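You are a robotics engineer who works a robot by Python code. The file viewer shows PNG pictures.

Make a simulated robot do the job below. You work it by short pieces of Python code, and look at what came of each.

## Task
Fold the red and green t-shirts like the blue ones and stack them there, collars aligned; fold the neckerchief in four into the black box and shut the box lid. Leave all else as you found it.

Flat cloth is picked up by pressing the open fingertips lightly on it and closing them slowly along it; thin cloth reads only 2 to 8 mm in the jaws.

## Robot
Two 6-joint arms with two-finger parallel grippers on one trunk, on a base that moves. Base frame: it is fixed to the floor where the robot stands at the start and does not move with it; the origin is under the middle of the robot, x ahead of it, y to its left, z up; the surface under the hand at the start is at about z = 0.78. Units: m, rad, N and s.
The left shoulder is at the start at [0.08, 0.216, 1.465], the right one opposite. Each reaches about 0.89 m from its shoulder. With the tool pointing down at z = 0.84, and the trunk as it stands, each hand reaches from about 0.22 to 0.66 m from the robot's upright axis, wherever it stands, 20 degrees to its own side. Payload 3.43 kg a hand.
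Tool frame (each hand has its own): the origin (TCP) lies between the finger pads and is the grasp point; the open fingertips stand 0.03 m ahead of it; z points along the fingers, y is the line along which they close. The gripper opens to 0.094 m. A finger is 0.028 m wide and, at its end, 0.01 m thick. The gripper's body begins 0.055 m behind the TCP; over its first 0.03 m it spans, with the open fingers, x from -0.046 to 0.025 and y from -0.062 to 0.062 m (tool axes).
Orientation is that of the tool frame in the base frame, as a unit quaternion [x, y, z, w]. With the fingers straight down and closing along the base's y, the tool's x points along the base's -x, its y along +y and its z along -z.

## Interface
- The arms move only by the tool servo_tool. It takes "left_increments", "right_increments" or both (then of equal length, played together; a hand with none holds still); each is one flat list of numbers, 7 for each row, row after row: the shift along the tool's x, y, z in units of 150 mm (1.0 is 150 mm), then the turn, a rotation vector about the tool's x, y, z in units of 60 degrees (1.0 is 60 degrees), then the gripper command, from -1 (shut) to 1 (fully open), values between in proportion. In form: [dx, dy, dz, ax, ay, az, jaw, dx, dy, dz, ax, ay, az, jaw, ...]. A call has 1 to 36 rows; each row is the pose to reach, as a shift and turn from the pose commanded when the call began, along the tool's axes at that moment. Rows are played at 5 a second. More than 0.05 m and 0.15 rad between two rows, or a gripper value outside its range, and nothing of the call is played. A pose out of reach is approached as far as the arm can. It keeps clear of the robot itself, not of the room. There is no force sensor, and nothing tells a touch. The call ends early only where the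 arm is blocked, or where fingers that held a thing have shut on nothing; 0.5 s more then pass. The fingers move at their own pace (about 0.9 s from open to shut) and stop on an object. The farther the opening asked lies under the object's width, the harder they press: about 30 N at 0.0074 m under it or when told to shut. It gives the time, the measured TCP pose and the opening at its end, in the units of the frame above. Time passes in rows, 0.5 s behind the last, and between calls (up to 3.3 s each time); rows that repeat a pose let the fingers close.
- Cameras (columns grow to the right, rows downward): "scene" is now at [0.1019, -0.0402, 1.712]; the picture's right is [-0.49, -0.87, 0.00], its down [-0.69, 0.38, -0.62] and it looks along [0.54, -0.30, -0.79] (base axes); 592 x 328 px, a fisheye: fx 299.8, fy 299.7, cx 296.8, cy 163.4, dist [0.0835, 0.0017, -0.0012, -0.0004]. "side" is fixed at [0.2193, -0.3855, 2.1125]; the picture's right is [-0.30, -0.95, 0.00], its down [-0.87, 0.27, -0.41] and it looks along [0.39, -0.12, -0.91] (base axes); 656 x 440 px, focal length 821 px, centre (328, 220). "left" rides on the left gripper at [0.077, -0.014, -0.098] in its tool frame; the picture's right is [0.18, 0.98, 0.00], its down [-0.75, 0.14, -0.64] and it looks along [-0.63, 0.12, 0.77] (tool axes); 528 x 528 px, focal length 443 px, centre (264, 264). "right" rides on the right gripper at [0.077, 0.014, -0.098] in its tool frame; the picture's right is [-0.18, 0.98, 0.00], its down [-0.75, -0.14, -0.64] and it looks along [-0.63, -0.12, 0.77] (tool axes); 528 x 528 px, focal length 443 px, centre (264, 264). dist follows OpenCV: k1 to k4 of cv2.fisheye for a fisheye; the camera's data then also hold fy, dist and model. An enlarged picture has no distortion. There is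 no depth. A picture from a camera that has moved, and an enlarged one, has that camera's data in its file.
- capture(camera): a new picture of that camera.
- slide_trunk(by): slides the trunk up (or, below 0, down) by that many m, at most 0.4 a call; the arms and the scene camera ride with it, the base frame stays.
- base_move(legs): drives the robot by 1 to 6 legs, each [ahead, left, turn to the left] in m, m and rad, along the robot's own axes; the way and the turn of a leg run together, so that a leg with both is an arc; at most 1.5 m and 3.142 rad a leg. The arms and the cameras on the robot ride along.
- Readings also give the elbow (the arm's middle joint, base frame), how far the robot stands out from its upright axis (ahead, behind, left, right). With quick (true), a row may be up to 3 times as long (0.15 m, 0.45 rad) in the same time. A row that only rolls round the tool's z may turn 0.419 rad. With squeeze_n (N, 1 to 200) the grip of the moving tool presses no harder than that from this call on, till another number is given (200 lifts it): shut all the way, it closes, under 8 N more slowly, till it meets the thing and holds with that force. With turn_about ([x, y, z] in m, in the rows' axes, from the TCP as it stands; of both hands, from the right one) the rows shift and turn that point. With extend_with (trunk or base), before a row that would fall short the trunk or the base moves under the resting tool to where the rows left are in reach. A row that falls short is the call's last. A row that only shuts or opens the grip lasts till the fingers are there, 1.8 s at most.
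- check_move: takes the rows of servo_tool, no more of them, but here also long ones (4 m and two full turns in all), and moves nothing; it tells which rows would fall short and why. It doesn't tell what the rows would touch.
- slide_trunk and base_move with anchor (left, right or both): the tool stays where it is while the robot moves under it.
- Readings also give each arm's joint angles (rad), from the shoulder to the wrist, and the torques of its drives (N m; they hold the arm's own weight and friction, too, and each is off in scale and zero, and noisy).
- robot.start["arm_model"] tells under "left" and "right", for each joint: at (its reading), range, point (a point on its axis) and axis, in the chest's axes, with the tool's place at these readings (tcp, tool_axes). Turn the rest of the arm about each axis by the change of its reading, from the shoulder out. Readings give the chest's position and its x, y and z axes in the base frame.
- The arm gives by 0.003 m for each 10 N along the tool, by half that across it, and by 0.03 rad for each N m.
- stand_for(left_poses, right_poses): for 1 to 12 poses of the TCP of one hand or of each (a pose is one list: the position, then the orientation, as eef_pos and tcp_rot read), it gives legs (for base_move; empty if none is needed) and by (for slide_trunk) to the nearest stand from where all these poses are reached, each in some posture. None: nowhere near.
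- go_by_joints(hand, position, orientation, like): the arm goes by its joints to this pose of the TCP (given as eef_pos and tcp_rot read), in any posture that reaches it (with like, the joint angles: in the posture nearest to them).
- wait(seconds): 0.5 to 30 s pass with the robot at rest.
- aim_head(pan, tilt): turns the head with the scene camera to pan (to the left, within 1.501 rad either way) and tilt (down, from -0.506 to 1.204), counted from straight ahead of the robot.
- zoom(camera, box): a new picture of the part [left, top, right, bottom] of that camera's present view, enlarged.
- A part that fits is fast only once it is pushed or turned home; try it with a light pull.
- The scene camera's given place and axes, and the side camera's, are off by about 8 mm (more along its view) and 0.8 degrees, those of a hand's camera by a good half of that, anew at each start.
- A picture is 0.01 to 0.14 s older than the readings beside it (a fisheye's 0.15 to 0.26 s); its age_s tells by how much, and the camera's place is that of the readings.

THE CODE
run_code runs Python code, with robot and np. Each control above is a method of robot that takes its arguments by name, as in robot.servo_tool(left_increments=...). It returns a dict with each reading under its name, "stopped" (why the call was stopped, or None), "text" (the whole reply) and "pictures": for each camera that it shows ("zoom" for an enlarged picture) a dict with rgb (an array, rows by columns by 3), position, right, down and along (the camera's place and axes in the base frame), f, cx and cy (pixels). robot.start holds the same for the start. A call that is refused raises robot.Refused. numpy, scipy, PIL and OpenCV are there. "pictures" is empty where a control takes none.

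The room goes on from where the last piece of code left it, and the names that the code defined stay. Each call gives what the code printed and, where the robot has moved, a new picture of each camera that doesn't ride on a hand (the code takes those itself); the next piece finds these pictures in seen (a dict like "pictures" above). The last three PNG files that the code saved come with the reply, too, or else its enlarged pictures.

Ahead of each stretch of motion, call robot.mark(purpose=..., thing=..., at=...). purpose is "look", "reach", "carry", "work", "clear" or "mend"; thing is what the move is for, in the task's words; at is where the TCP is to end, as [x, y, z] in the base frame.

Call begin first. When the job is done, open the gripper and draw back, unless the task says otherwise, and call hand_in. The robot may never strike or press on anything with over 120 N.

Request:
begin()

```text
The code runs in /workdir/runs/start0.
clock: 0.0
left_eef_pos: [0.6257, -0.1249, 1.1884]
left_tcp_rot: [0.0, 1.0, 0.0, 0.0]
left_finger_gap: 0.094
left_joint angles: [-0.559, 1.049, 0.0, 0.883, 0.0, -1.932, 0.559]
left_joint torques: [2.66, 25.17, 0.08, 6.64, 0.12, -0.22, 0.22]
left_elbow: [0.362, 0.039, 1.316]
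right_eef_pos: [0.3592, -0.5052, 0.9995]
right_tcp_rot: [0.0, 1.0, 0.0, 0.0]
right_finger_gap: 0.094
right_joint angles: [0.805, 0.164, 0.0, 1.813, 0.0, -1.979, -0.805]
right_joint torques: [-0.58, 11.23, -0.01, 7.41, 0.05, -0.01, 0.03]
right_elbow: [0.146, -0.285, 1.113]
trunk travel left (down, up): [-0.796, 0.044]
robot x, y, heading: [-0.0021, -0.0013, 0.007]
stands out: [0.68, 0.33, 0.31, 0.57]
chest position: [0.0004, -0.0002, 1.4644]
chest axes: [[1.0, 0.0, -0.0002], [0.0, 1.0, 0.0001], [0.0002, -0.0001, 1.0]]
head pan, tilt: [-0.51, 0.902]
at 0 s; pictures: scene, side
```

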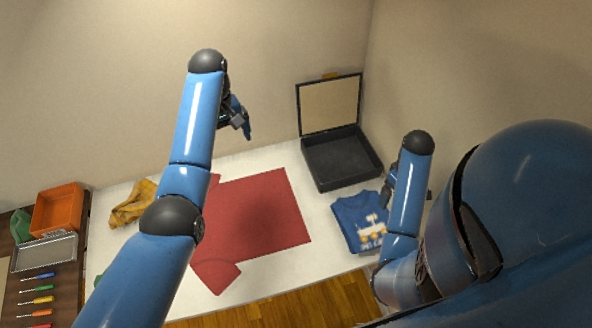

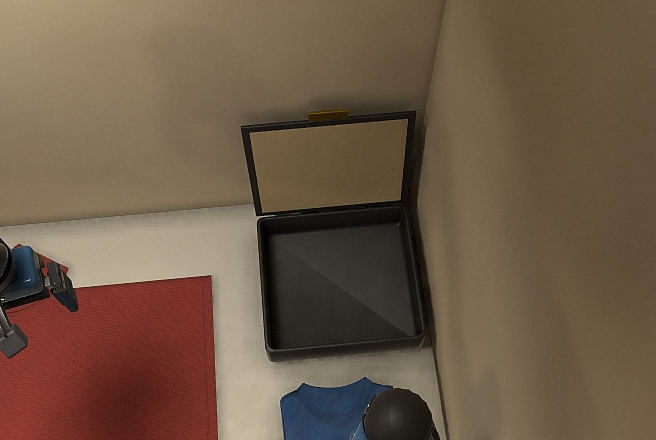

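```python
import json, cv2
from PIL import Image
print(robot.start.keys())
print(robot.start['arm_model'])
print(robot.start['text'])
for c in ['scene','side','left','right']:
    r=robot.capture(camera=c)
    p=r['pictures'][c]
    print(c,{k:(v if k!='rgb' else v.shape) for k,v in p.items()})
    im=Image.fromarray(p['rgb'])
    if c=='scene': im=im.resize((im.width*3,im.height*3),Image.LANCZOS)
    im.save(f'{c}0.png')
Image.open('scene0.png').save('a.png');Image.open('left0.png').save('b.png');Image.open('right0.png').save('c.png')
```

```text
dict_keys(['stopped', 'text', 'clock', 'left_eef_pos', 'left_tcp_rot', 'left_finger_gap', 'left_joint angles', 'left_joint torques', 'left_elbow', 'right_eef_pos', 'right_tcp_rot', 'right_finger_gap', 'right_joint angles', 'right_joint torques', 'right_elbow', 'trunk travel left (down, up)', 'robot x, y, heading', 'stands out', 'chest position', 'chest axes', 'head pan, tilt', 'pictures', 'arm_model'])
{'left': {'at': [-0.55798, 1.04912, 0.0, 0.88331, -0.00017, -1.93173, 0.55798], 'range': [[-1.8675, 1.8675], [-1.15192, 2.16421], [0.0, 0.0], [0.03491, 2.56563], [-2.86234, 2.86234], [-2.00713, 2.00713], [-3.00197, 3.00197]], 'point': [[0.0796, 0.2159, 0.1021], [0.0797, 0.2158, 0.0002], [0.1596, 0.1659, -0.054], [0.3619, 0.0397, -0.1482], [0.4536, -0.0176, -0.1469], [0.625, -0.1245, -0.0705], [0.625, -0.1245, -0.1405]], 'axis': [[-0.0002, 0.0001, 1.0], [-0.5295, -0.8483, 0.0], [0.0, 0.0, 0.0], [-0.5295, -0.8483, 0.0], [-0.7934, 0.4952, -0.354], [-0.5294, -0.8484, -0.0001], [-0.0008, 0.0004, 1.0]], 'slides': [False, False, False, False, False, False, False], 'tcp': [0.6251, -0.1246, -0.2755], 'tool_axes': [[-1.0, 0.0, -0.0008], [0.0, 1.0, -0.0004], [0.0008, -0.0004, -1.0]]}, 'right': {'at': [0.8039, 0.16441, 0.0, 1.81375, -0.00017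, -1.97851, -0.8039], 'range': [[-1.8675, 1.8675], [-1.15192, 2.16421], [0.0, 0.0], [0.03491, 2.56563], [-2.86234, 2.86234], [-2.00713, 2.00713], [-3.00197, 3.00197]], 'point': [[0.0796, -0.2154, 0.1021], [0.0797, -0.2154, 0.0003], [0.092, -0.2282, -0.107], [0.1462, -0.2845, -0.3512], [0.2211, -0.3622, -0.3449], [0.3587, -0.505, -0.2593], [0.3587, -0.505, -0.3293]], 'axis': [[0.0002, -0.0001, -1.0], [-0.72, -0.6939, -0.0001], [0.0, 0.0, 0.0], [-0.72, -0.6939, -0.0001], [0.6371, -0.6611, 0.3963], [-0.7201, -0.6939, 0.0001], [-0.0001, 0.0, -1.0]], 'slides': [False, False, False, False, False, False, False], 'tcp': [0.3587, -0.505, -0.4643], 'tool_axes': [[-1.0, 0.0, 0.0001], [0.0, 1.0, 0.0], [-0.0001, 0.0, -1.0]]}}
clock: 0.0
left_eef_pos: [0.6257, -0.1249, 1.1884]
left_tcp_rot: [0.0, 1.0, 0.0, 0.0]
left_finger_gap: 0.094
left_joint angles: [-0.559, 1.049, 0.0, 0.883, 0.0, -1.932, 0.559]
left_joint torques: [2.66, 25.17, 0.08, 6.64, 0.12, -0.22, 0.22]
left_elbow: [0.362, 0.039, 1.316]
right_eef_pos: [0.3592, -0.5052, 0.9995]
right_tcp_rot: [0.0, 1.0, 0.0, 0.0]
right_finger_gap: 0.094
right_joint angles: [0.805, 0.164, 0.0, 1.813, 0.0, -1.979, -0.805]
right_joint torques: [-0.58, 11.23, -0.01, 7.41, 0.05, -0.01, 0.03]
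right_elbow: [0.146, -0.285, 1.113]
trunk travel left (down, up): [-0.796, 0.044]
robot x, y, heading: [-0.0021, -0.0013, 0.007]
stands out: [0.68, 0.33, 0.31, 0.57]
chest position: [0.0004, -0.0002, 1.4644]
chest axes: [[1.0, 0.0, -0.0002], [0.0, 1.0, 0.0001], [0.0002, -0.0001, 1.0]]
head pan, tilt: [-0.51, 0.902]
scene {'position': array([ 0.1019, -0.0402,  1.712 ]), 'right': array([-0.4874, -0.8732,  0.    ]), 'down': array([-0.6858,  0.3829, -0.6189]), 'along': array([ 0.5404, -0.3017, -0.7855]), 'f': 299.8, 'cx': 296.8, 'cy': 163.4, 'fy': 299.7, 'dist': array([ 0.0835,  0.0017, -0.0012, -0.0004]), 'model': 'fisheye', 'age_s': 0.235, 'rgb': (328, 592, 3)}
side {'position': array([ 0.2193, -0.3855,  2.1125]), 'right': array([-0.2992, -0.9542,  0.    ]), 'down': array([-0.8705,  0.2729, -0.4096]), 'along': array([ 0.3908, -0.1225, -0.9123]), 'f': 821.1, 'cx': 328.0, 'cy': 220.0, 'age_s': 0.114, 'rgb': (440, 656, 3)}
left {'position': array([ 0.5487, -0.1387,  1.2871]), 'right': array([-1.830e-01,  9.831e-01, -5.000e-04]), 'down': array([0.7534, 0.1406, 0.6423]), 'along': array([ 0.6316,  0.1171, -0.7664]), 'f': 442.7, 'cx': 264.0, 'cy': 264.0, 'age_s': 0.031, 'rgb': (528, 528, 3)}
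right {'position': array([ 0.2822, -0.4917,  1.0977]), 'right': array([ 1.852e-01,  9.827e-01, -2.000e-04]), 'down': array([ 0.7538, -0.1418,  0.6416]), 'along': array([ 0.6306, -0.1189, -0.767 ]), 'f': 442.7, 'cx': 264.0, 'cy': 264.0, 'age_s': 0.028, 'rgb': (528, 528, 3)}
at 0 s; pictures: a.png, b.png, c.png
```

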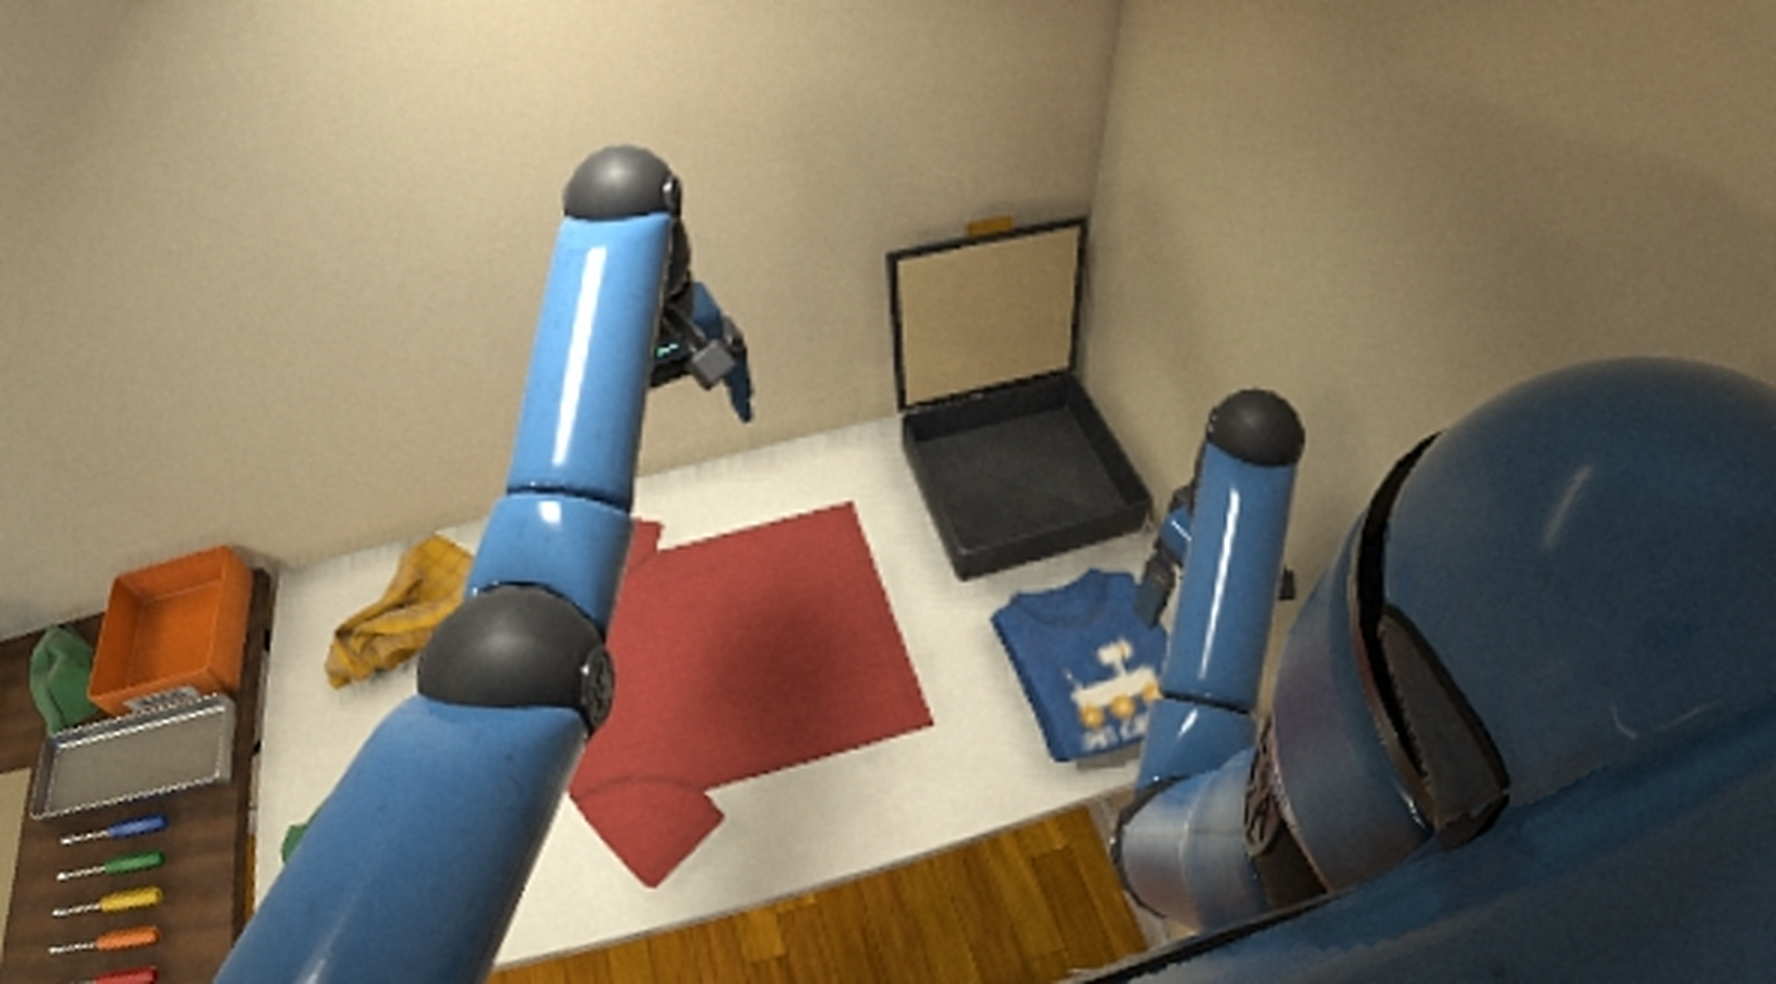

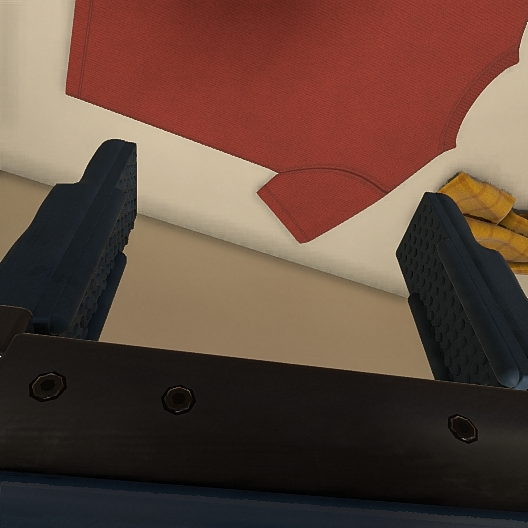

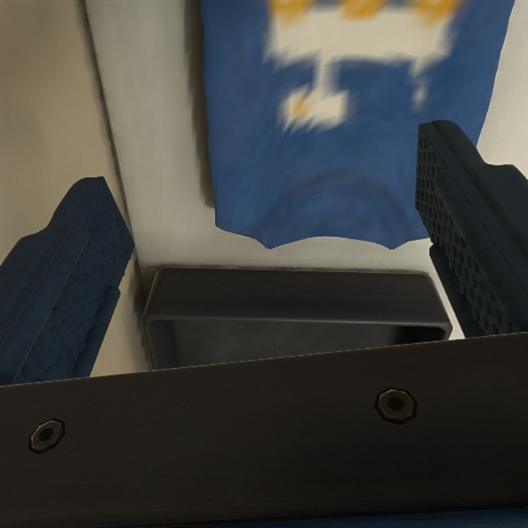

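```python
from scipy.spatial.transform import Rotation as Rot, Slerp
def ray(p,u,v):
    x=(u-p['cx'])/p['f']; y=(v-p['cy'])/p.get('fy',p['f'])
    if p.get('model')=='fisheye':
        pt=cv2.fisheye.undistortPoints(np.array([[[x,y]]],float),np.eye(3),np.array(p['dist'],float))[0,0]
        x,y=pt
    d=np.array(p['along'])+x*np.array(p['right'])+y*np.array(p['down'])
    return d/np.linalg.norm(d)
def hit(p,u,v,z=0.78):
    d=ray(p,u,v); o=np.array(p['position']); t=(z-o[2])/d[2]
    return o+t*d
def proj(p,P):
    P=np.asarray(P,float); d=P-np.array(p['position'])
    X=d@np.array(p['right']);Y=d@np.array(p['down']);Z=d@np.array(p['along'])
    if p.get('model')=='fisheye':
        r=np.hypot(X,Y); th=np.arctan2(r,Z); k=p['dist']
        td=th*(1+k[0]*th**2+k[1]*th**4+k[2]*th**6+k[3]*th**8)
        s=td/np.maximum(r,1e-9)
        return p['cx']+p['f']*X*s, p['cy']+p['fy']*Y*s
    Zs=np.where(Z>1e-3,Z,1e-3)
    return p['cx']+p['f']*X/Zs, p['cy']+p.get('fy',p['f'])*Y/Zs
def ortho(p,xr,yr,z=0.78,res=0.001,grid=0.05,name=None,marks=None):
    # image: up = +x, left = +y
    xs=np.arange(xr[1],xr[0],-res); ys=np.arange(yr[1],yr[0],-res)
    XX,YY=np.meshgrid(xs,ys,indexing='ij')
    P=np.stack([XX,YY,np.full_like(XX,z)],-1)
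    u,v=proj(p,P)
    im=cv2.remap(np.ascontiguousarray(p['rgb']),(u-0.5).astype(np.float32),(v-0.5).astype(np.float32),cv2.INTER_CUBIC)
    raw=im.copy()
    if grid:
        ov=im.copy()
        for gx in np.arange(np.ceil(xr[0]/grid)*grid,xr[1],grid):
            r=int(round((xr[1]-gx)/res)); cv2.line(ov,(0,r),(im.shape[1],r),(0,255,255),1)
        for gy in np.arange(np.ceil(yr[0]/grid)*grid,yr[1],grid):
            c=int(round((yr[1]-gy)/res)); cv2.line(ov,(c,0),(c,im.shape[0]),(0,255,255),1)
        im=cv2.addWeighted(ov,0.3,im,0.7,0)
        for gx in np.arange(np.ceil(xr[0]/grid)*grid,xr[1],grid):
            r=int(round((xr[1]-gx)/res)); cv2.putText(im,f'{gx:.2f}',(2,r-2),cv2.FONT_HERSHEY_SIMPLEX,0.4,(255,255,0),1)
        for gy in np.arange(np.ceil(yr[0]/grid)*grid,yr[1],grid):
            c=int(round((yr[1]-gy)/res)); cv2.putText(im,f'{gy:.2f}',(c+1,12),cv2.FONT_HERSHEY_SIMPLEX,0.35,(255,255,0),1)
    if marks is not None:
        for m in marks:
            cv2.drawMarker(im,(int(round((yr[1]-m[1])/res)),int(round((xr[1]-m[0])/res))),(255,0,255),cv2.MARKER_CROSS,12,1)
    if name: Image.fromarray(im).save(name)
    return raw
def big(p,name,s=3):
    im=Image.fromarray(p['rgb']); im.resize((int(im.width*s),int(im.height*s)),Image.LANCZOS).save(name)
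def cap(c): return robot.capture(camera=c)['pictures'][c]
def zm(c,box): return robot.zoom(camera=c,box=[int(b) for b in box])['pictures']['zoom']
S0=cap('scene'); D0=cap('side'); L0=cap('left'); R0=cap('right')
zs=zm('scene',[310,170,410,270]); 
print({k:(v if k!='rgb' else v.shape) for k,v in zs.items()})
Image.fromarray(zs['rgb']).save('z.png')
robot.mark(purpose='look',thing='green t-shirt and neckerchief',at=[0.6257,-0.1249,1.1884])
r=robot.aim_head(pan=0.35,tilt=0.95)
S1=cap('scene'); big(S1,'a.png')
```

```text
{'position': array([ 0.1019, -0.0402,  1.712 ]), 'right': array([-0.4874, -0.8732,  0.    ]), 'down': array([-0.6858,  0.3829, -0.6189]), 'along': array([ 0.5404, -0.3017, -0.7855]), 'f': 1641.9, 'cx': -72.8, 'cy': -35.4, 'age_s': 0.235, 'rgb': (592, 592, 3)}
at 2 s; pictures: scene, side, z.png, a.png
```

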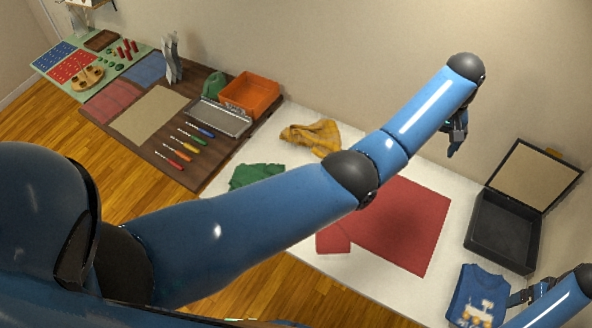

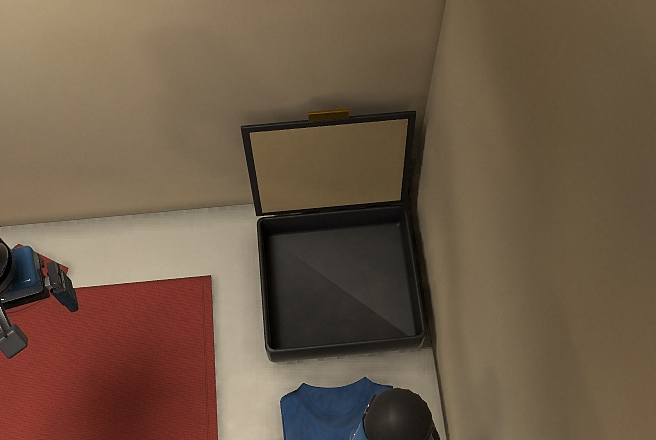

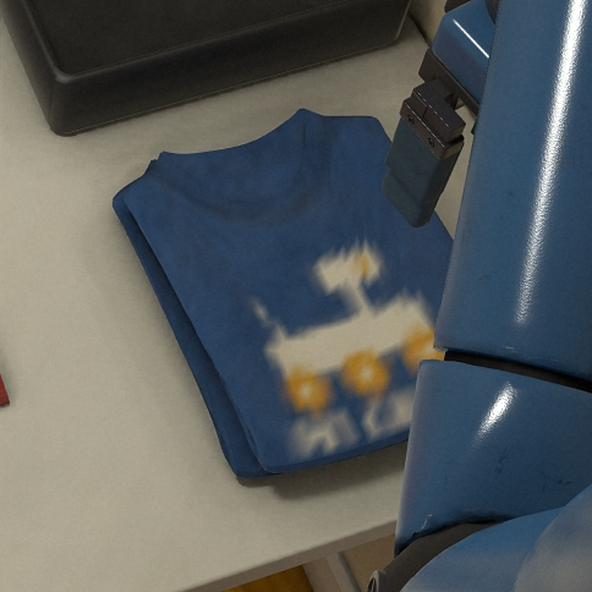

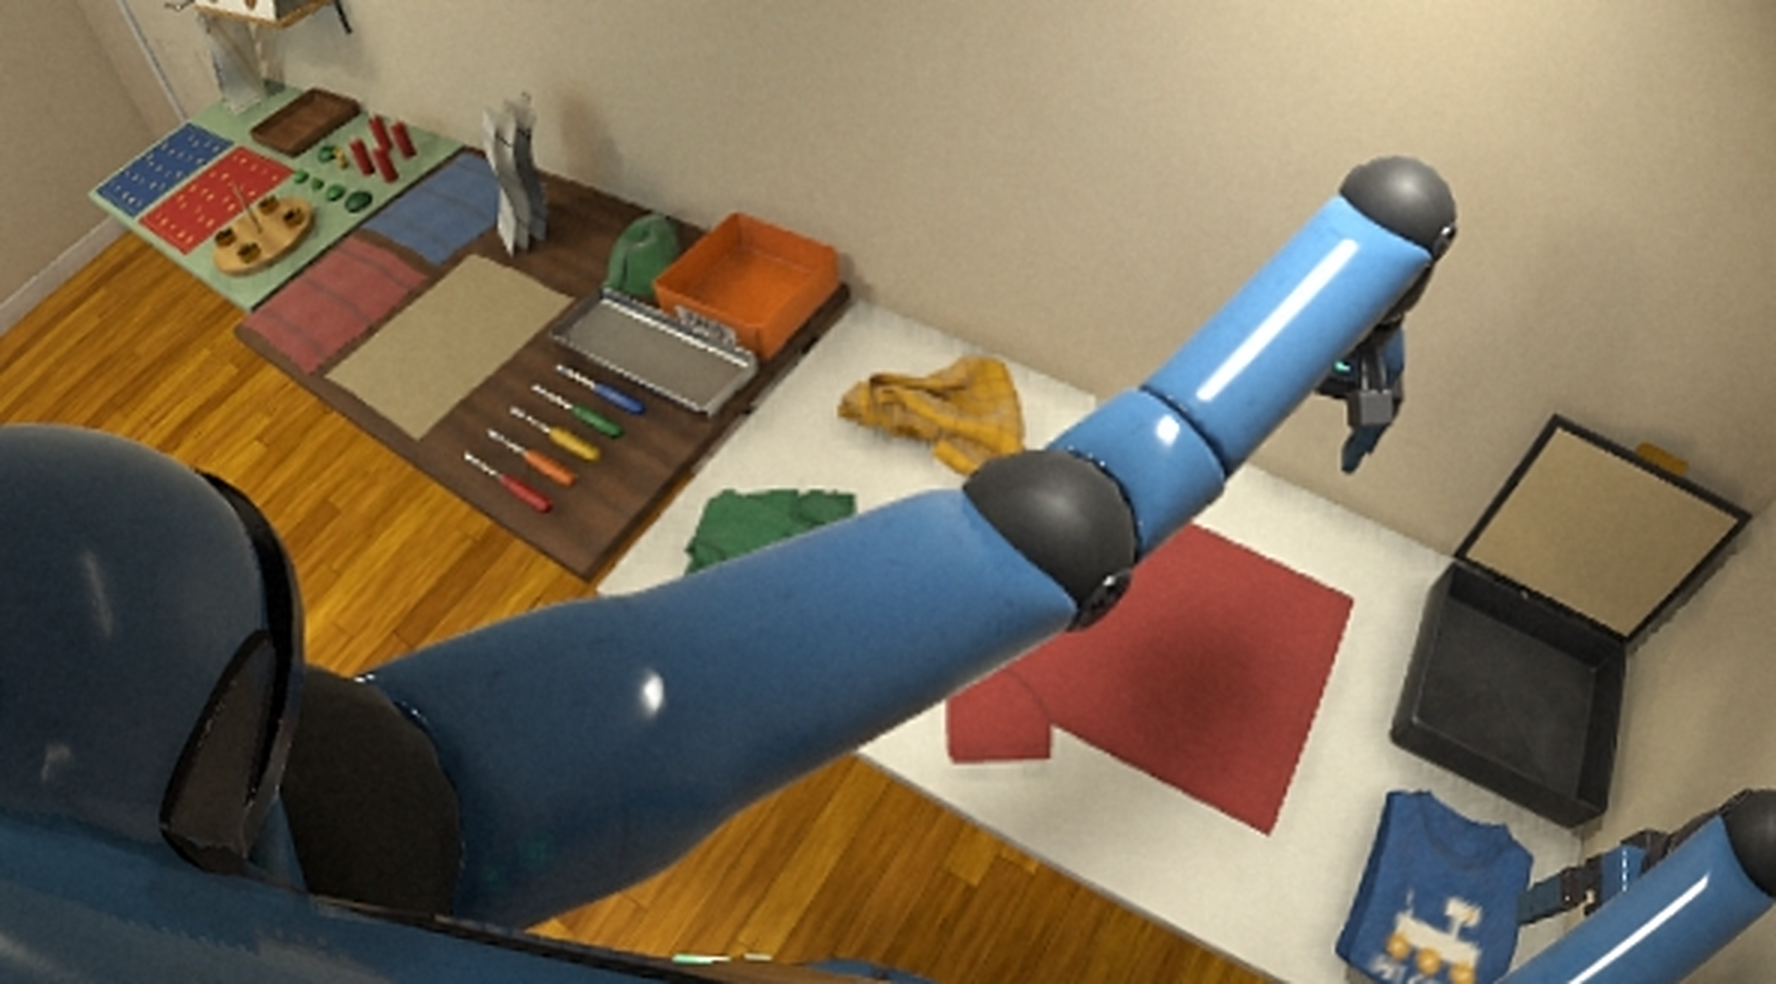

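```python
ortho(S1,(0.15,1.05),(-0.8,0.75),res=0.001,name='a.png')
ortho(S0,(0.15,1.05),(-0.8,0.75),res=0.001,name='b.png')
ortho(D0,(0.35,1.05),(-0.8,0.1),res=0.001,name='c.png')
```

```text
at 2 s; pictures: a.png, b.png, c.png
```

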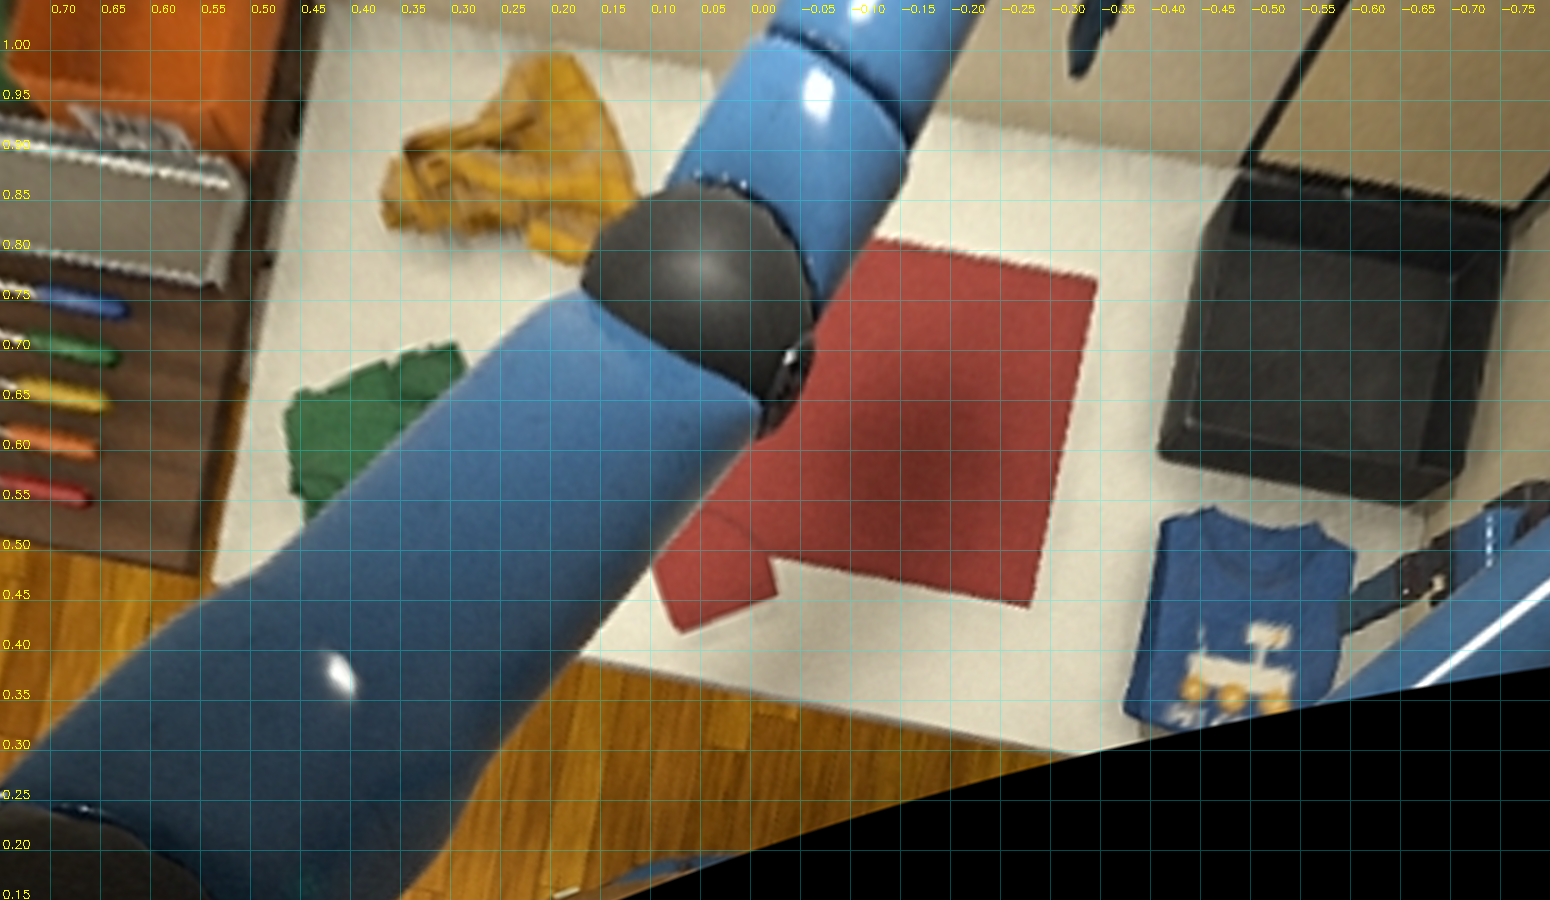

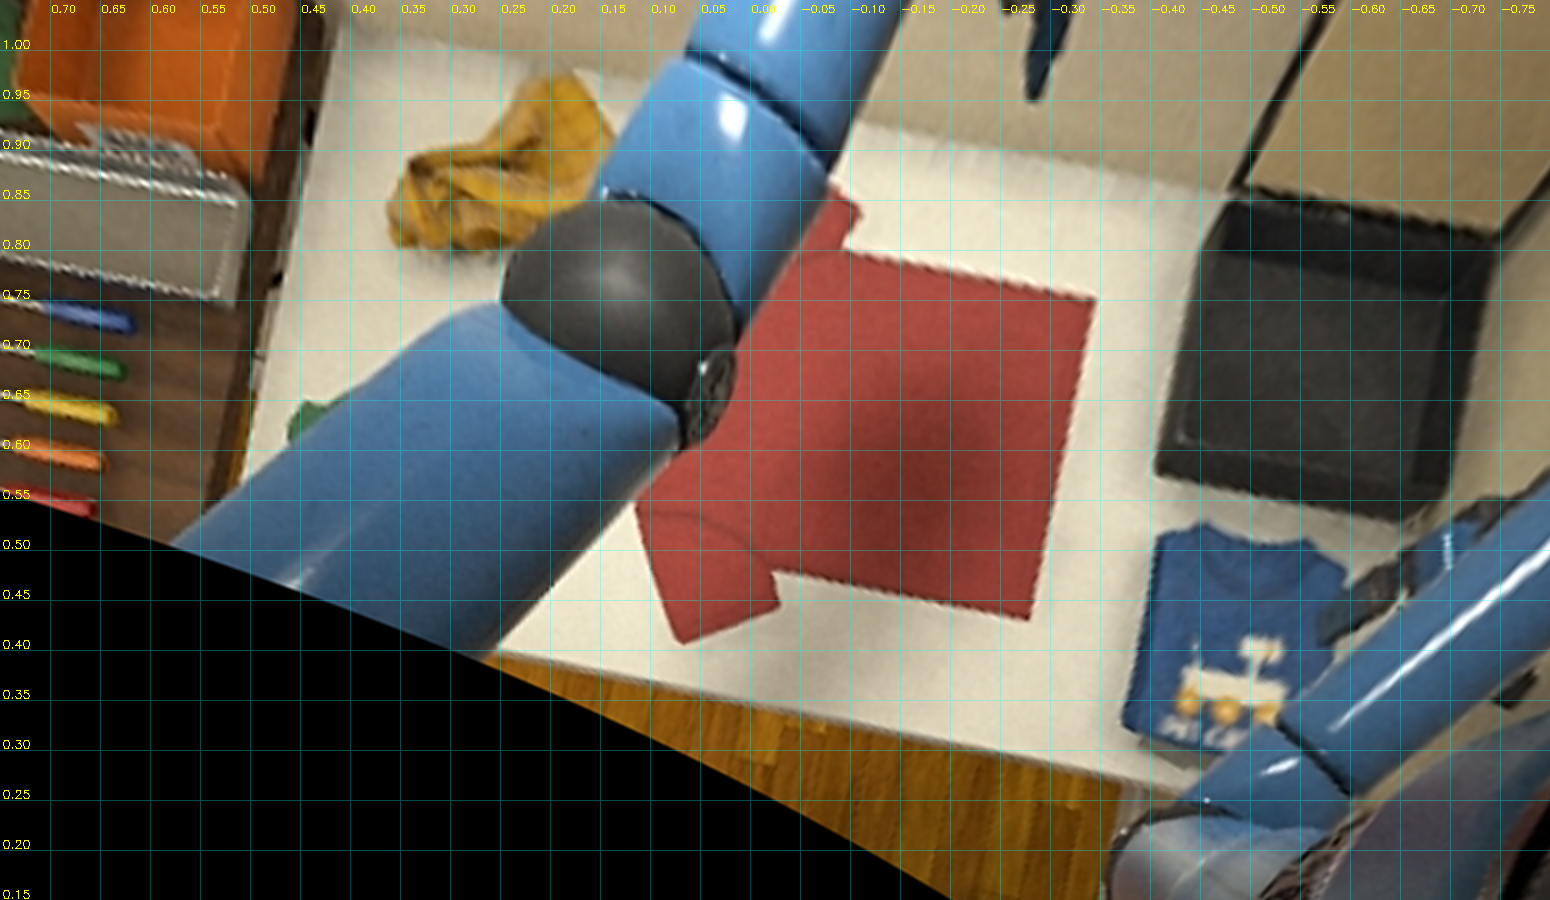

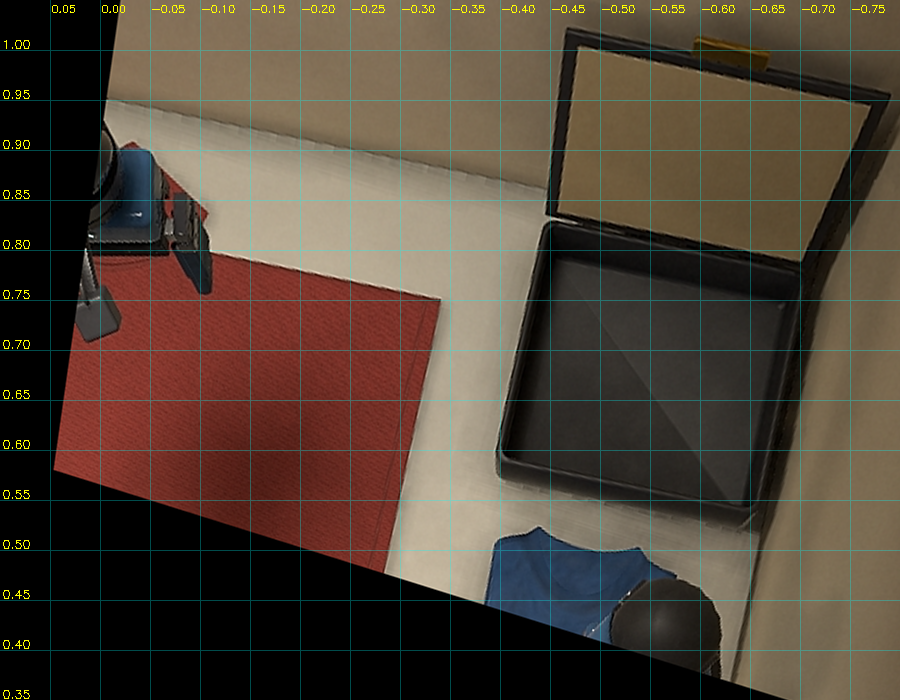

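```python
z1=zm('scene',[215,140,305,210]);Image.fromarray(z1['rgb']).save('a.png')
z2=zm('scene',[270,100,360,180]);Image.fromarray(z2['rgb']).save('b.png')
z3=zm('left',[300,0,528,280]);Image.fromarray(z3['rgb']).save('c.png')
```

```text
at 2 s; pictures: a.png, b.png, c.png
```

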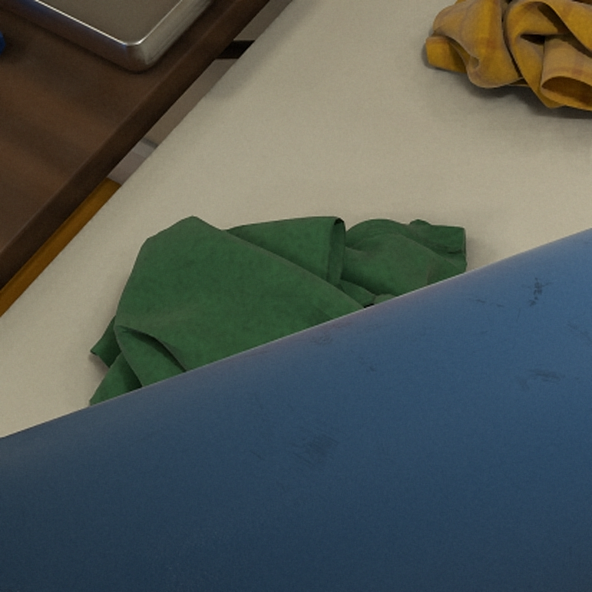

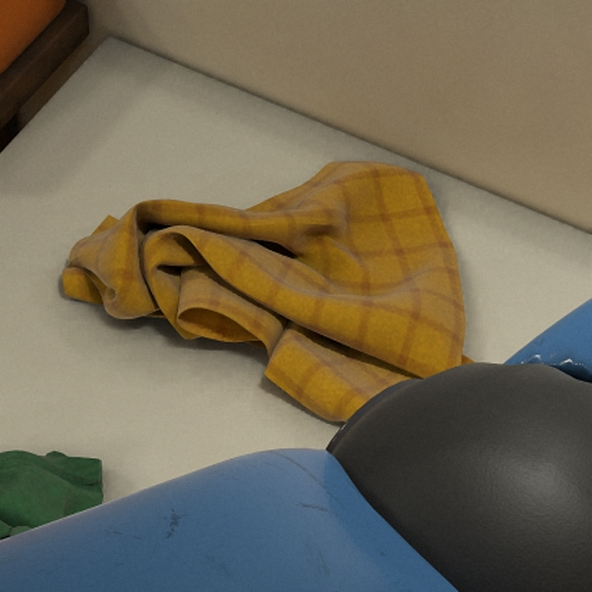

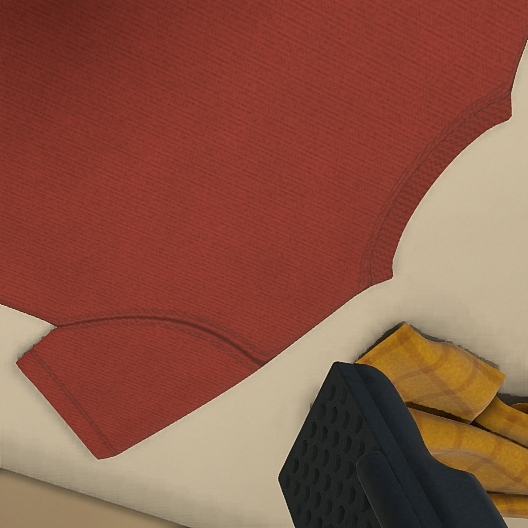

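```python
from scipy.optimize import least_squares
AM=robot.start['arm_model']
def fk(h,q,allp=False):
    m=AM[h]; R=np.eye(3); t=np.zeros(3); pts=[]
    for i in range(7):
        p=np.array(m['point'][i]); pts.append(R@p+t)
        a=np.array(m['axis'][i],float)
        if np.linalg.norm(a)<0.5: continue
        a/=np.linalg.norm(a)
        Ri=Rot.from_rotvec(a*(q[i]-m['at'][i])).as_matrix()
        t=t+R@(p-Ri@p); R=R@Ri
    P=R@np.array(m['tcp'])+t; RR=R@np.array(m['tool_axes']).T
    return (P,RR,pts) if allp else (P,RR)
IDX=[0,1,3,4,5,6]
def ik(h,P,Rm,q0=None):
    m=AM[h]; q0=np.array(m['at'] if q0 is None else q0,float)
    lo=np.array([m['range'][i][0] for i in IDX])+0.02; hi=np.array([m['range'][i][1] for i in IDX])-0.02
    def f(x):
        q=np.zeros(7); q[IDX]=x; p,R=fk(h,q)
        return np.r_[p-P,0.2*Rot.from_matrix(R@Rm.T).as_rotvec()]
    s=least_squares(f,np.clip(q0[IDX],lo+1e-4,hi-1e-4),bounds=(lo,hi),xtol=1e-6,ftol=1e-8,max_nfev=60)
    q=np.zeros(7); q[IDX]=s.x
    return q,np.linalg.norm(s.fun)
RD=np.array([[-1,0,0],[0,1,0],[0,0,-1.]])
for cz in [1.464,1.40,1.35,1.3,1.25,1.2]:
  for z in [0.81,1.0,1.2]:
    s=''
    for x in np.arange(0.15,0.86,0.05):
        q,e=ik('left',np.array([x,0.2,z-cz]),RD,[0,0.5,0,1.2,0,-1.7,0])
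        s+=' %.2f'%x if e<1e-3 else '  -- '
    print(cz,z,s)
# table frame
for p,pts in [(S0,[(852/3,501/3),(934/3,723/3),(652/3,888/3),(723/3,817/3)]),(S1,[(1354/3,600/3),(1271/3,835/3),(951/3,762/3),(1050/3,757/3)]),(D0,[(211.5,275.5)]),(L0,[(66,95),(303,243),(257,192),(276,173),(455,148),(519,62)])]:
    print([hit(p,*a).round(3)[:2] for a in pts])
```

```text
1.464 0.81  0.15 0.20 0.25 0.30 0.35 0.40 0.45 0.50 0.55  --   --   --   --   --   -- 
1.464 1.0   --  0.20 0.25 0.30  --   --   --  0.50 0.55 0.60 0.65 0.70  --   --   -- 
1.464 1.2   --   --   --   --   --   --   --   --   --   --   --   --  0.75  --   -- 
1.4 0.81  0.15 0.20 0.25 0.30 0.35 0.40 0.45 0.50 0.55 0.60  --   --   --   --   -- 
1.4 1.0   --   --   --   --   --   --   --   --   --   --  0.65 0.70  --   --   -- 
1.4 1.2   --   --   --   --   --   --   --   --   --   --   --   --  0.75  --   -- 
1.35 0.81  0.15 0.20 0.25 0.30 0.35 0.40 0.45 0.50 0.55 0.60 0.65  --   --   --   -- 
1.35 1.0   --   --   --   --   --   --   --   --   --   --   --  0.70  --   --   -- 
1.35 1.2   --   --   --   --   --   --   --   --   --   --   --   --  0.75  --   -- 
1.3 0.81  0.15 0.20 0.25 0.30 0.35 0.40 0.45 0.50 0.55 0.60 0.65 0.70  --   --   -- 
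1.3 1.0   --   --   --   --   --   --   --   --   --   --   --  0.70 0.75  --   -- 
1.3 1.2   --   --   --   --   --   --   --   --   --   --   --   --  0.75  --   -- 
1.25 0.81   --   --   --   --   --   --   --   --  0.55 0.60 0.65 0.70  --   --   -- 
1.25 1.0   --   --   --   --   --   --   --   --   --   --   --   --  0.75  --   -- 
1.25 1.2   --   --   --   --   --   --   --   --   --   --   --   --   --   --   -- 
1.2 0.81   --   --   --   --   --   --   --   --   --   --  0.65 0.70  --   --   -- 
1.2 1.0   --   --   --   --   --   --   --   --   --   --   --   --  0.75  --   -- 
1.2 1.2   --   --   --   --   --   --   --   --   --   --   --   --   --   --   -- 
[array([ 0.752, -0.346]), array([ 0.432, -0.28 ]), array([0.407, 0.07 ]), array([ 0.444, -0.028])]
[array([ 0.769, -0.347]), array([ 0.444, -0.281]), array([0.417, 0.072]), array([ 0.457, -0.027])]
[array([ 0.75 , -0.341])]
[array([ 0.762, -0.327]), array([ 0.918, -0.013]), array([ 0.847, -0.093]), array([ 0.815, -0.074]), array([0.741, 0.135]), array([0.636, 0.158])]
at 2 s; pictures: none, as the robot has not moved
```

```python
def Rt(tilt=0,yaw=0,roll=0,side=0):
    # tilt>0: fingers lean forward (away from robot); yaw about vertical; roll about own z
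    return (Rot.from_euler('z',yaw,degrees=True)*Rot.from_euler('x',side,degrees=True)*Rot.from_euler('y',-tilt,degrees=True)).as_matrix()@RD@Rot.from_euler('z',roll,degrees=True).as_matrix()
print(Rt(30)[:,2])
for cz in [1.464,1.40,1.35,1.3]:
 for tilt in [-20,20,40]:
  for z in [0.81,0.95,1.25]:
    s=''
    for x in np.arange(0.15,0.9,0.05):
        q,e=ik('left',np.array([x,0.17,z-cz]),Rt(tilt),[0,0.5,0,1.2,0,-1.7,0])
        s+=' %.2f'%x if e<1e-3 else '  -- '
    print(cz,'%3d'%tilt,'%.2f'%z,s)
def ang(a,b): d=b-a; return np.degrees(np.arctan2(d[0],d[1]))
print('front',ang(hit(S0,1125/3,790/3),hit(S0,495/3,968/3)), 'back side',ang(hit(D0,252,204.5),hit(D0,0,226)),'front S1',ang(hit(S1,1280/3,982/3),hit(S1,600/3,592/3)))
print(hit(S0,1125/3,790/3),hit(S0,495/3,968/3),hit(D0,252,204.5),hit(D0,0,226),hit(D0,433,350),hit(D0,444,438))
```

```text
[ 0.5        0.        -0.8660254]
1.464 -20 0.81  0.15 0.20 0.25 0.30 0.35 0.40 0.45 0.50  --   --   --   --   --   --   -- 
1.464 -20 0.95   --   --   --   --   --   --   --   --  0.55 0.60  --   --   --   --   -- 
1.464 -20 1.25   --   --   --   --   --   --   --   --   --   --   --   --   --   --   -- 
1.464  20 0.81  0.15 0.20 0.25 0.30 0.35 0.40 0.45 0.50 0.55 0.60 0.65  --   --   --   -- 
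1.464  20 0.95  0.15 0.20 0.25 0.30 0.35 0.40 0.45 0.50 0.55 0.60 0.65 0.70 0.75  --   -- 
1.464  20 1.25   --   --   --   --   --   --   --   --   --   --   --  0.70 0.75 0.80  -- 
1.464  40 0.81  0.15 0.20 0.25 0.30 0.35 0.40 0.45 0.50 0.55 0.60 0.65  --   --   --   -- 
1.464  40 0.95   --  0.20 0.25 0.30 0.35 0.40 0.45 0.50 0.55 0.60 0.65 0.70 0.75  --   -- 
1.464  40 1.25   --   --   --   --   --   --   --   --  0.55 0.60 0.65 0.70 0.75 0.80 0.85
1.4 -20 0.81  0.15 0.20 0.25 0.30 0.35 0.40 0.45 0.50 0.55  --   --   --   --   --   -- 
1.4 -20 0.95   --   --   --   --   --   --   --   --   --  0.60  --   --   --   --   -- 
1.4 -20 1.25   --   --   --   --   --   --   --   --   --   --   --   --   --   --   -- 
1.4  20 0.81  0.15 0.20 0.25 0.30 0.35 0.40 0.45 0.50 0.55 0.60 0.65 0.70  --   --   -- 
1.4  20 0.95   --   --  0.25 0.30 0.35 0.40 0.45 0.50 0.55 0.60 0.65 0.70 0.75  --   -- 
1.4  20 1.25   --   --   --   --   --   --   --   --   --   --   --   --  0.75 0.80  -- 
1.4  40 0.81   --  0.20 0.25 0.30 0.35 0.40 0.45 0.50 0.55 0.60 0.65 0.70  --   --   -- 
1.4  40 0.95   --  0.20 0.25 0.30 0.35 0.40 0.45 0.50 0.55 0.60 0.65 0.70 0.75 0.80  -- 
1.4  40 1.25   --   --   --   --   --   --   --   --   --   --  0.65 0.70 0.75 0.80 0.85
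1.35 -20 0.81  0.15  --   --   --   --   --   --  0.50 0.55  --   --   --   --   --   -- 
1.35 -20 0.95   --   --   --   --   --   --   --   --   --   --  0.65  --   --   --   -- 
1.35 -20 1.25   --   --   --   --   --   --   --   --   --   --   --   --   --   --   -- 
1.35  20 0.81  0.15 0.20 0.25 0.30 0.35 0.40 0.45 0.50 0.55 0.60 0.65 0.70  --   --   -- 
1.35  20 0.95   --   --   --   --  0.35 0.40 0.45 0.50 0.55 0.60 0.65 0.70 0.75 0.80  -- 
1.35  20 1.25   --   --   --   --   --   --   --   --   --   --   --   --   --  0.80  -- 
1.35  40 0.81   --  0.20 0.25 0.30 0.35 0.40 0.45 0.50 0.55 0.60 0.65 0.70 0.75  --   -- 
1.35  40 0.95   --   --   --   --  0.35 0.40 0.45 0.50 0.55 0.60 0.65 0.70 0.75 0.80 0.85
1.35  40 1.25   --   --   --   --   --   --   --   --   --   --   --  0.70 0.75 0.80 0.85
1.3 -20 0.81   --   --   --   --   --   --   --   --   --  0.60  --   --   --   --   -- 
1.3 -20 0.95   --   --   --   --   --   --   --   --   --   --   --   --   --   --   -- 
1.3 -20 1.25   --   --   --   --   --   --   --   --   --   --   --   --   --   --   -- 
1.3  20 0.81  0.15 0.20 0.25 0.30 0.35 0.40 0.45 0.50 0.55 0.60 0.65 0.70 0.75  --   -- 
1.3  20 0.95   --   --   --   --   --   --   --  0.50 0.55 0.60 0.65 0.70 0.75 0.80  -- 
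1.3  20 1.25   --   --   --   --   --   --   --   --   --   --   --   --   --  0.80  -- 
1.3  40 0.81   --  0.20 0.25 0.30 0.35 0.40 0.45 0.50 0.55 0.60 0.65 0.70 0.75 0.80  -- 
1.3  40 0.95   --   --   --   --   --  0.40 0.45 0.50 0.55 0.60 0.65 0.70 0.75 0.80 0.85
1.3  40 1.25   --   --   --   --   --   --   --   --   --   --   --   --  0.75 0.80 0.85
front 11.839180928091228 back side 12.00197564108276 front S1 11.55326967465085
[ 0.2580655  -0.41846124  0.78      ] [0.39904755 0.25408386 0.78      ] [ 0.85998051 -0.44343913  0.78      ] [ 0.95297207 -0.00602239  0.78      ] [ 0.51210227 -0.6600236   0.78      ] [ 0.37253068 -0.62673423  0.78      ]
at 2 s; pictures: none, as the robot has not moved
```

```python
from scipy.interpolate import CubicSpline, PchipInterpolator
TH=-0.206
RW=Rot.from_euler('z',TH).as_matrix()   # table frame -> base frame
def toT(p): return RW.T@np.asarray(p,float)
def toW(p): return RW@np.asarray(p,float)
def camT(p):
    q=dict(p)
    for k in ['position','right','down','along']: q[k]=toT(p[k])
    return q
def cap(c): return camT(robot.capture(camera=c)['pictures'][c])
def zm(c,box): return camT(robot.zoom(camera=c,box=[int(b) for b in box])['pictures']['zoom'])
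ST={'r':robot.start}
def meas(h,r=None):
    r=r or ST['r']; return toT(r[h+'_eef_pos']),RW.T@Rot.from_quat(r[h+'_tcp_rot']).as_matrix()
def chest(r=None):
    r=r or ST['r']; return toT(r['chest position']),RW.T@np.array(r['chest axes']).T
CMD={h:[*meas(h),0.094] for h in ['left','right']}
def setr(r): ST['r']=r; return r
def show(r=None):
    r=r or ST['r']
    for h in ['left','right']:
        p,R=meas(h,r)
        print(h,'at',p.round(4),'off cmd',((p-CMD[h][0])*1000).round(1),'rot err',np.degrees(Rot.from_matrix(R@CMD[h][1].T).as_rotvec()).round(1),'gap',r[h+'_finger_gap'],'tq',r[h+'_joint torques'])
    print('stopped',r['stopped'],'| chest',chest(r)[0].round(3),'clock',r['clock'])
def traj(h,wps,start=None,ease=True):
    # wps: list of (pos,R,gap,nrows); smooth (shape keeping) curve through them
    p0,R0,g0=start or CMD[h]
    P=[np.array(p0)];RR=[R0];G=[g0];T=[0]
    for p,R,g,n in wps:
        P.append(np.array(P[-1] if p is None else p,float));RR.append(RR[-1] if R is None else R);G.append(G[-1] if g is None else g);T.append(T[-1]+n)
    T=np.array(T,float);P=np.array(P)
    rv=np.array([Rot.from_matrix(R@R0.T).as_rotvec() for R in RR])
    Y=np.c_[P,rv]
    if ease: f=PchipInterpolator(np.r_[-1,T,T[-1]+1],np.r_[Y[:1],Y,Y[-1:]])
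    else: f=PchipInterpolator(T,Y)
    out=[]
    for t in range(1,int(T[-1])+1):
        y=f(t); out.append((y[:3],Rot.from_rotvec(y[3:]).as_matrix()@R0,float(np.interp(t,T,G))))
    return out
def rows(h,tr):
    p0,R0,_=CMD[h]; o=[]
    for p,R,g in tr:
        o+=list(R0.T@(p-p0)/0.15)+list(Rot.from_matrix(R0.T@R).as_rotvec()/np.radians(60))+[float(np.clip(g/0.047-1,-1,1))]
    return [float(x) for x in o]
def steps(h,tr):
    pp,pR=CMD[h][:2]; a=b=0
    for p,R,g in tr:
        a=max(a,np.linalg.norm(p-pp)); b=max(b,np.linalg.norm(Rot.from_matrix(pR.T@R).as_rotvec())); pp,pR=p,R
    return round(a,3),round(b,3)
def reach(h,tr,ch=None,q=None,verbose=True):
    c,C=ch or chest(); q=ST['r'][h+'_joint angles'] if q is None else q; bad=[]; qs=[]
    for i,(p,R,g) in enumerate(tr):
        q,e=ik(h,C.T@(p-c),C.T@R,q); qs.append(q)
        if e>1.5e-3: bad.append((i,round(e,3)))
    qs=np.array(qs)
    if verbose: print(h,'rows',len(tr),'steps',steps(h,tr),'unreached',bad,'q end',qs[-1].round(2),'max dq',np.abs(np.diff(qs,axis=0)).max().round(2) if len(qs)>1 else 0)
    return bad,qs
def pad(L,R):
    if L and R:
        n=max(len(L),len(R)); L=L+[L[-1]]*(n-len(L)); R=R+[R[-1]]*(n-len(R))
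    return L,R
def check(L=None,R=None):
    L,R=pad(L,R); kw={}
    if L: reach('left',L); kw['left_increments']=rows('left',L[:36])
    if R: reach('right',R); kw['right_increments']=rows('right',R[:36])
    t=robot.check_move(**kw)['text']; print(t[:700])
def play(L=None,R=None,quiet=False,**k):
    L,R=pad(L,R); n=len(L or R)
    for s in range(0,n,36):
        kw=dict(k)
        if L: kw['left_increments']=rows('left',L[s:s+36])
        if R: kw['right_increments']=rows('right',R[s:s+36])
        r=setr(robot.servo_tool(**kw))
        for h,tr in (('left',L),('right',R)):
            if tr: CMD[h]=list(tr[s:s+36][-1])
        if r['stopped']:
            print('STOPPED',r['text'][:900]); show(r)
            for h,tr in (('left',L),('right',R)):
                if tr: CMD[h][:2]=meas(h)
            return r
    if not quiet: show(r)
    return r
def ride(fn,**k):
    c0,C0=chest(); r=setr(fn(**k)); c1,C1=chest()
    if not k.get('anchor'):
        for h in CMD:
            CMD[h][0]=c1+C1@C0.T@(CMD[h][0]-c0); CMD[h][1]=C1@C0.T@CMD[h][1]
    return r
def mark(purpose,thing,at): robot.mark(purpose=purpose,thing=thing,at=[float(x) for x in toW(at)])
c,C=chest()
def rob(p,R): return c*np.array([1,1,0])+C@np.array(p),C@R
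L=traj('left',[(*rob([0.53,-0.01,1.07],Rt(22)),0.07,7),(*rob([0.31,0.15,0.93],Rt(15)),0.045,9)])
R=traj('right',[(*rob([0.39,-0.19,0.93],Rt(15)),0.045,16)])
check(L,R)
```

```text
left rows 16 steps (np.float64(0.045), np.float64(0.082)) unreached [] q end [-0.36 -0.47  0.    2.17 -0.09 -1.45  0.36] max dq 0.18
right rows 16 steps (np.float64(0.03), np.float64(0.024)) unreached [] q end [-0.1  -0.27  0.    2.03 -0.03 -1.5   0.1 ] max dq 0.09
every row is in reach
at 2 s; pictures: scene, side
```

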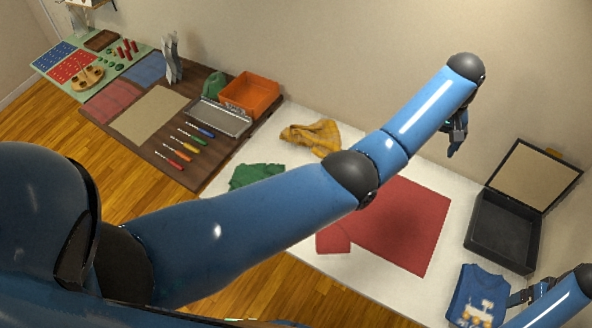

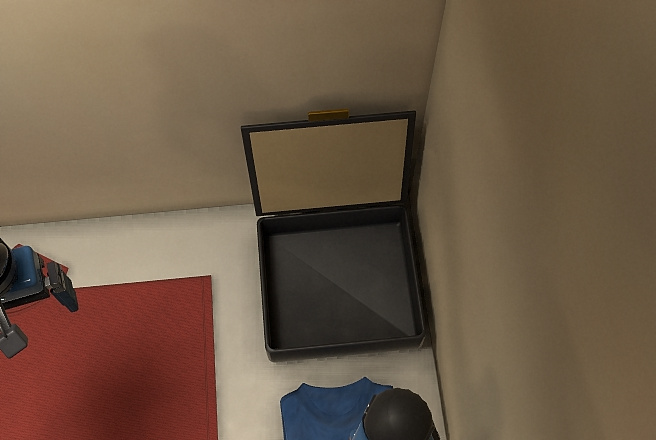

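```python
mark('reach','red t-shirt',L[-1][0])
play(L,R)
setr(robot.aim_head(pan=0.0,tilt=1.1))
print(ST['r']['text'])
S2=cap('scene'); big(S2,'a.png'); D2=cap('side'); L2=cap('left'); R2=cap('right')
ortho(S2,(0.0,1.0),(-0.65,0.75),name='b.png')
```

```text
left at [0.273  0.2098 0.9298] off cmd [-0.4 -0.3 -0.2] rot err [-0.1 -0.1 -0.1] gap 0.0452 tq [2.42, 0.08, -0.06, 6.8, -0.09, 0.0, 0.13]
right at [ 0.4212 -0.106   0.9302] off cmd [-0.1  0.4  0.3] rot err [ 0.   0.  -0.2] gap 0.045 tq [0.0, 4.46, -0.27, 7.85, 0.15, 0.23, -0.02]
stopped None | chest [-0.    -0.     1.464] clock 5.1
clock: 6.3
left_eef_pos: [0.3103, 0.1494, 0.9298]
left_tcp_rot: [0.001, 0.991, 0.0, 0.131]
left_finger_gap: 0.0452
left_joint angles: [-0.358, -0.469, 0.0, 2.166, -0.091, -1.45, 0.356]
left_joint torques: [2.57, 0.06, 0.09, 7.44, -0.11, 0.07, 0.26]
left_elbow: [-0.043, 0.261, 1.125]
right_eef_pos: [0.3907, -0.1902, 0.9302]
right_tcp_rot: [0.002, 0.992, 0.001, 0.13]
right_finger_gap: 0.045
right_joint angles: [-0.098, -0.267, 0.0, 2.026, -0.024, -1.501, 0.101]
right_joint torques: [-0.68, 4.29, -0.16, 8.1, 0.05, 0.28, 0.01]
right_elbow: [0.02, -0.222, 1.105]
trunk travel left (down, up): [-0.796, 0.044]
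robot x, y, heading: [-0.0021, -0.0013, 0.007]
stands out: [0.42, 0.33, 0.32, 0.3]
chest position: [0.0, -0.0, 1.4644]
chest axes: [[1.0, 0.0, 0.0], [0.0, 1.0, 0.0], [0.0, 0.0, 1.0]]
head pan, tilt: [0.003, 1.098]
at 6 s; pictures: scene, side, a.png, b.png
```

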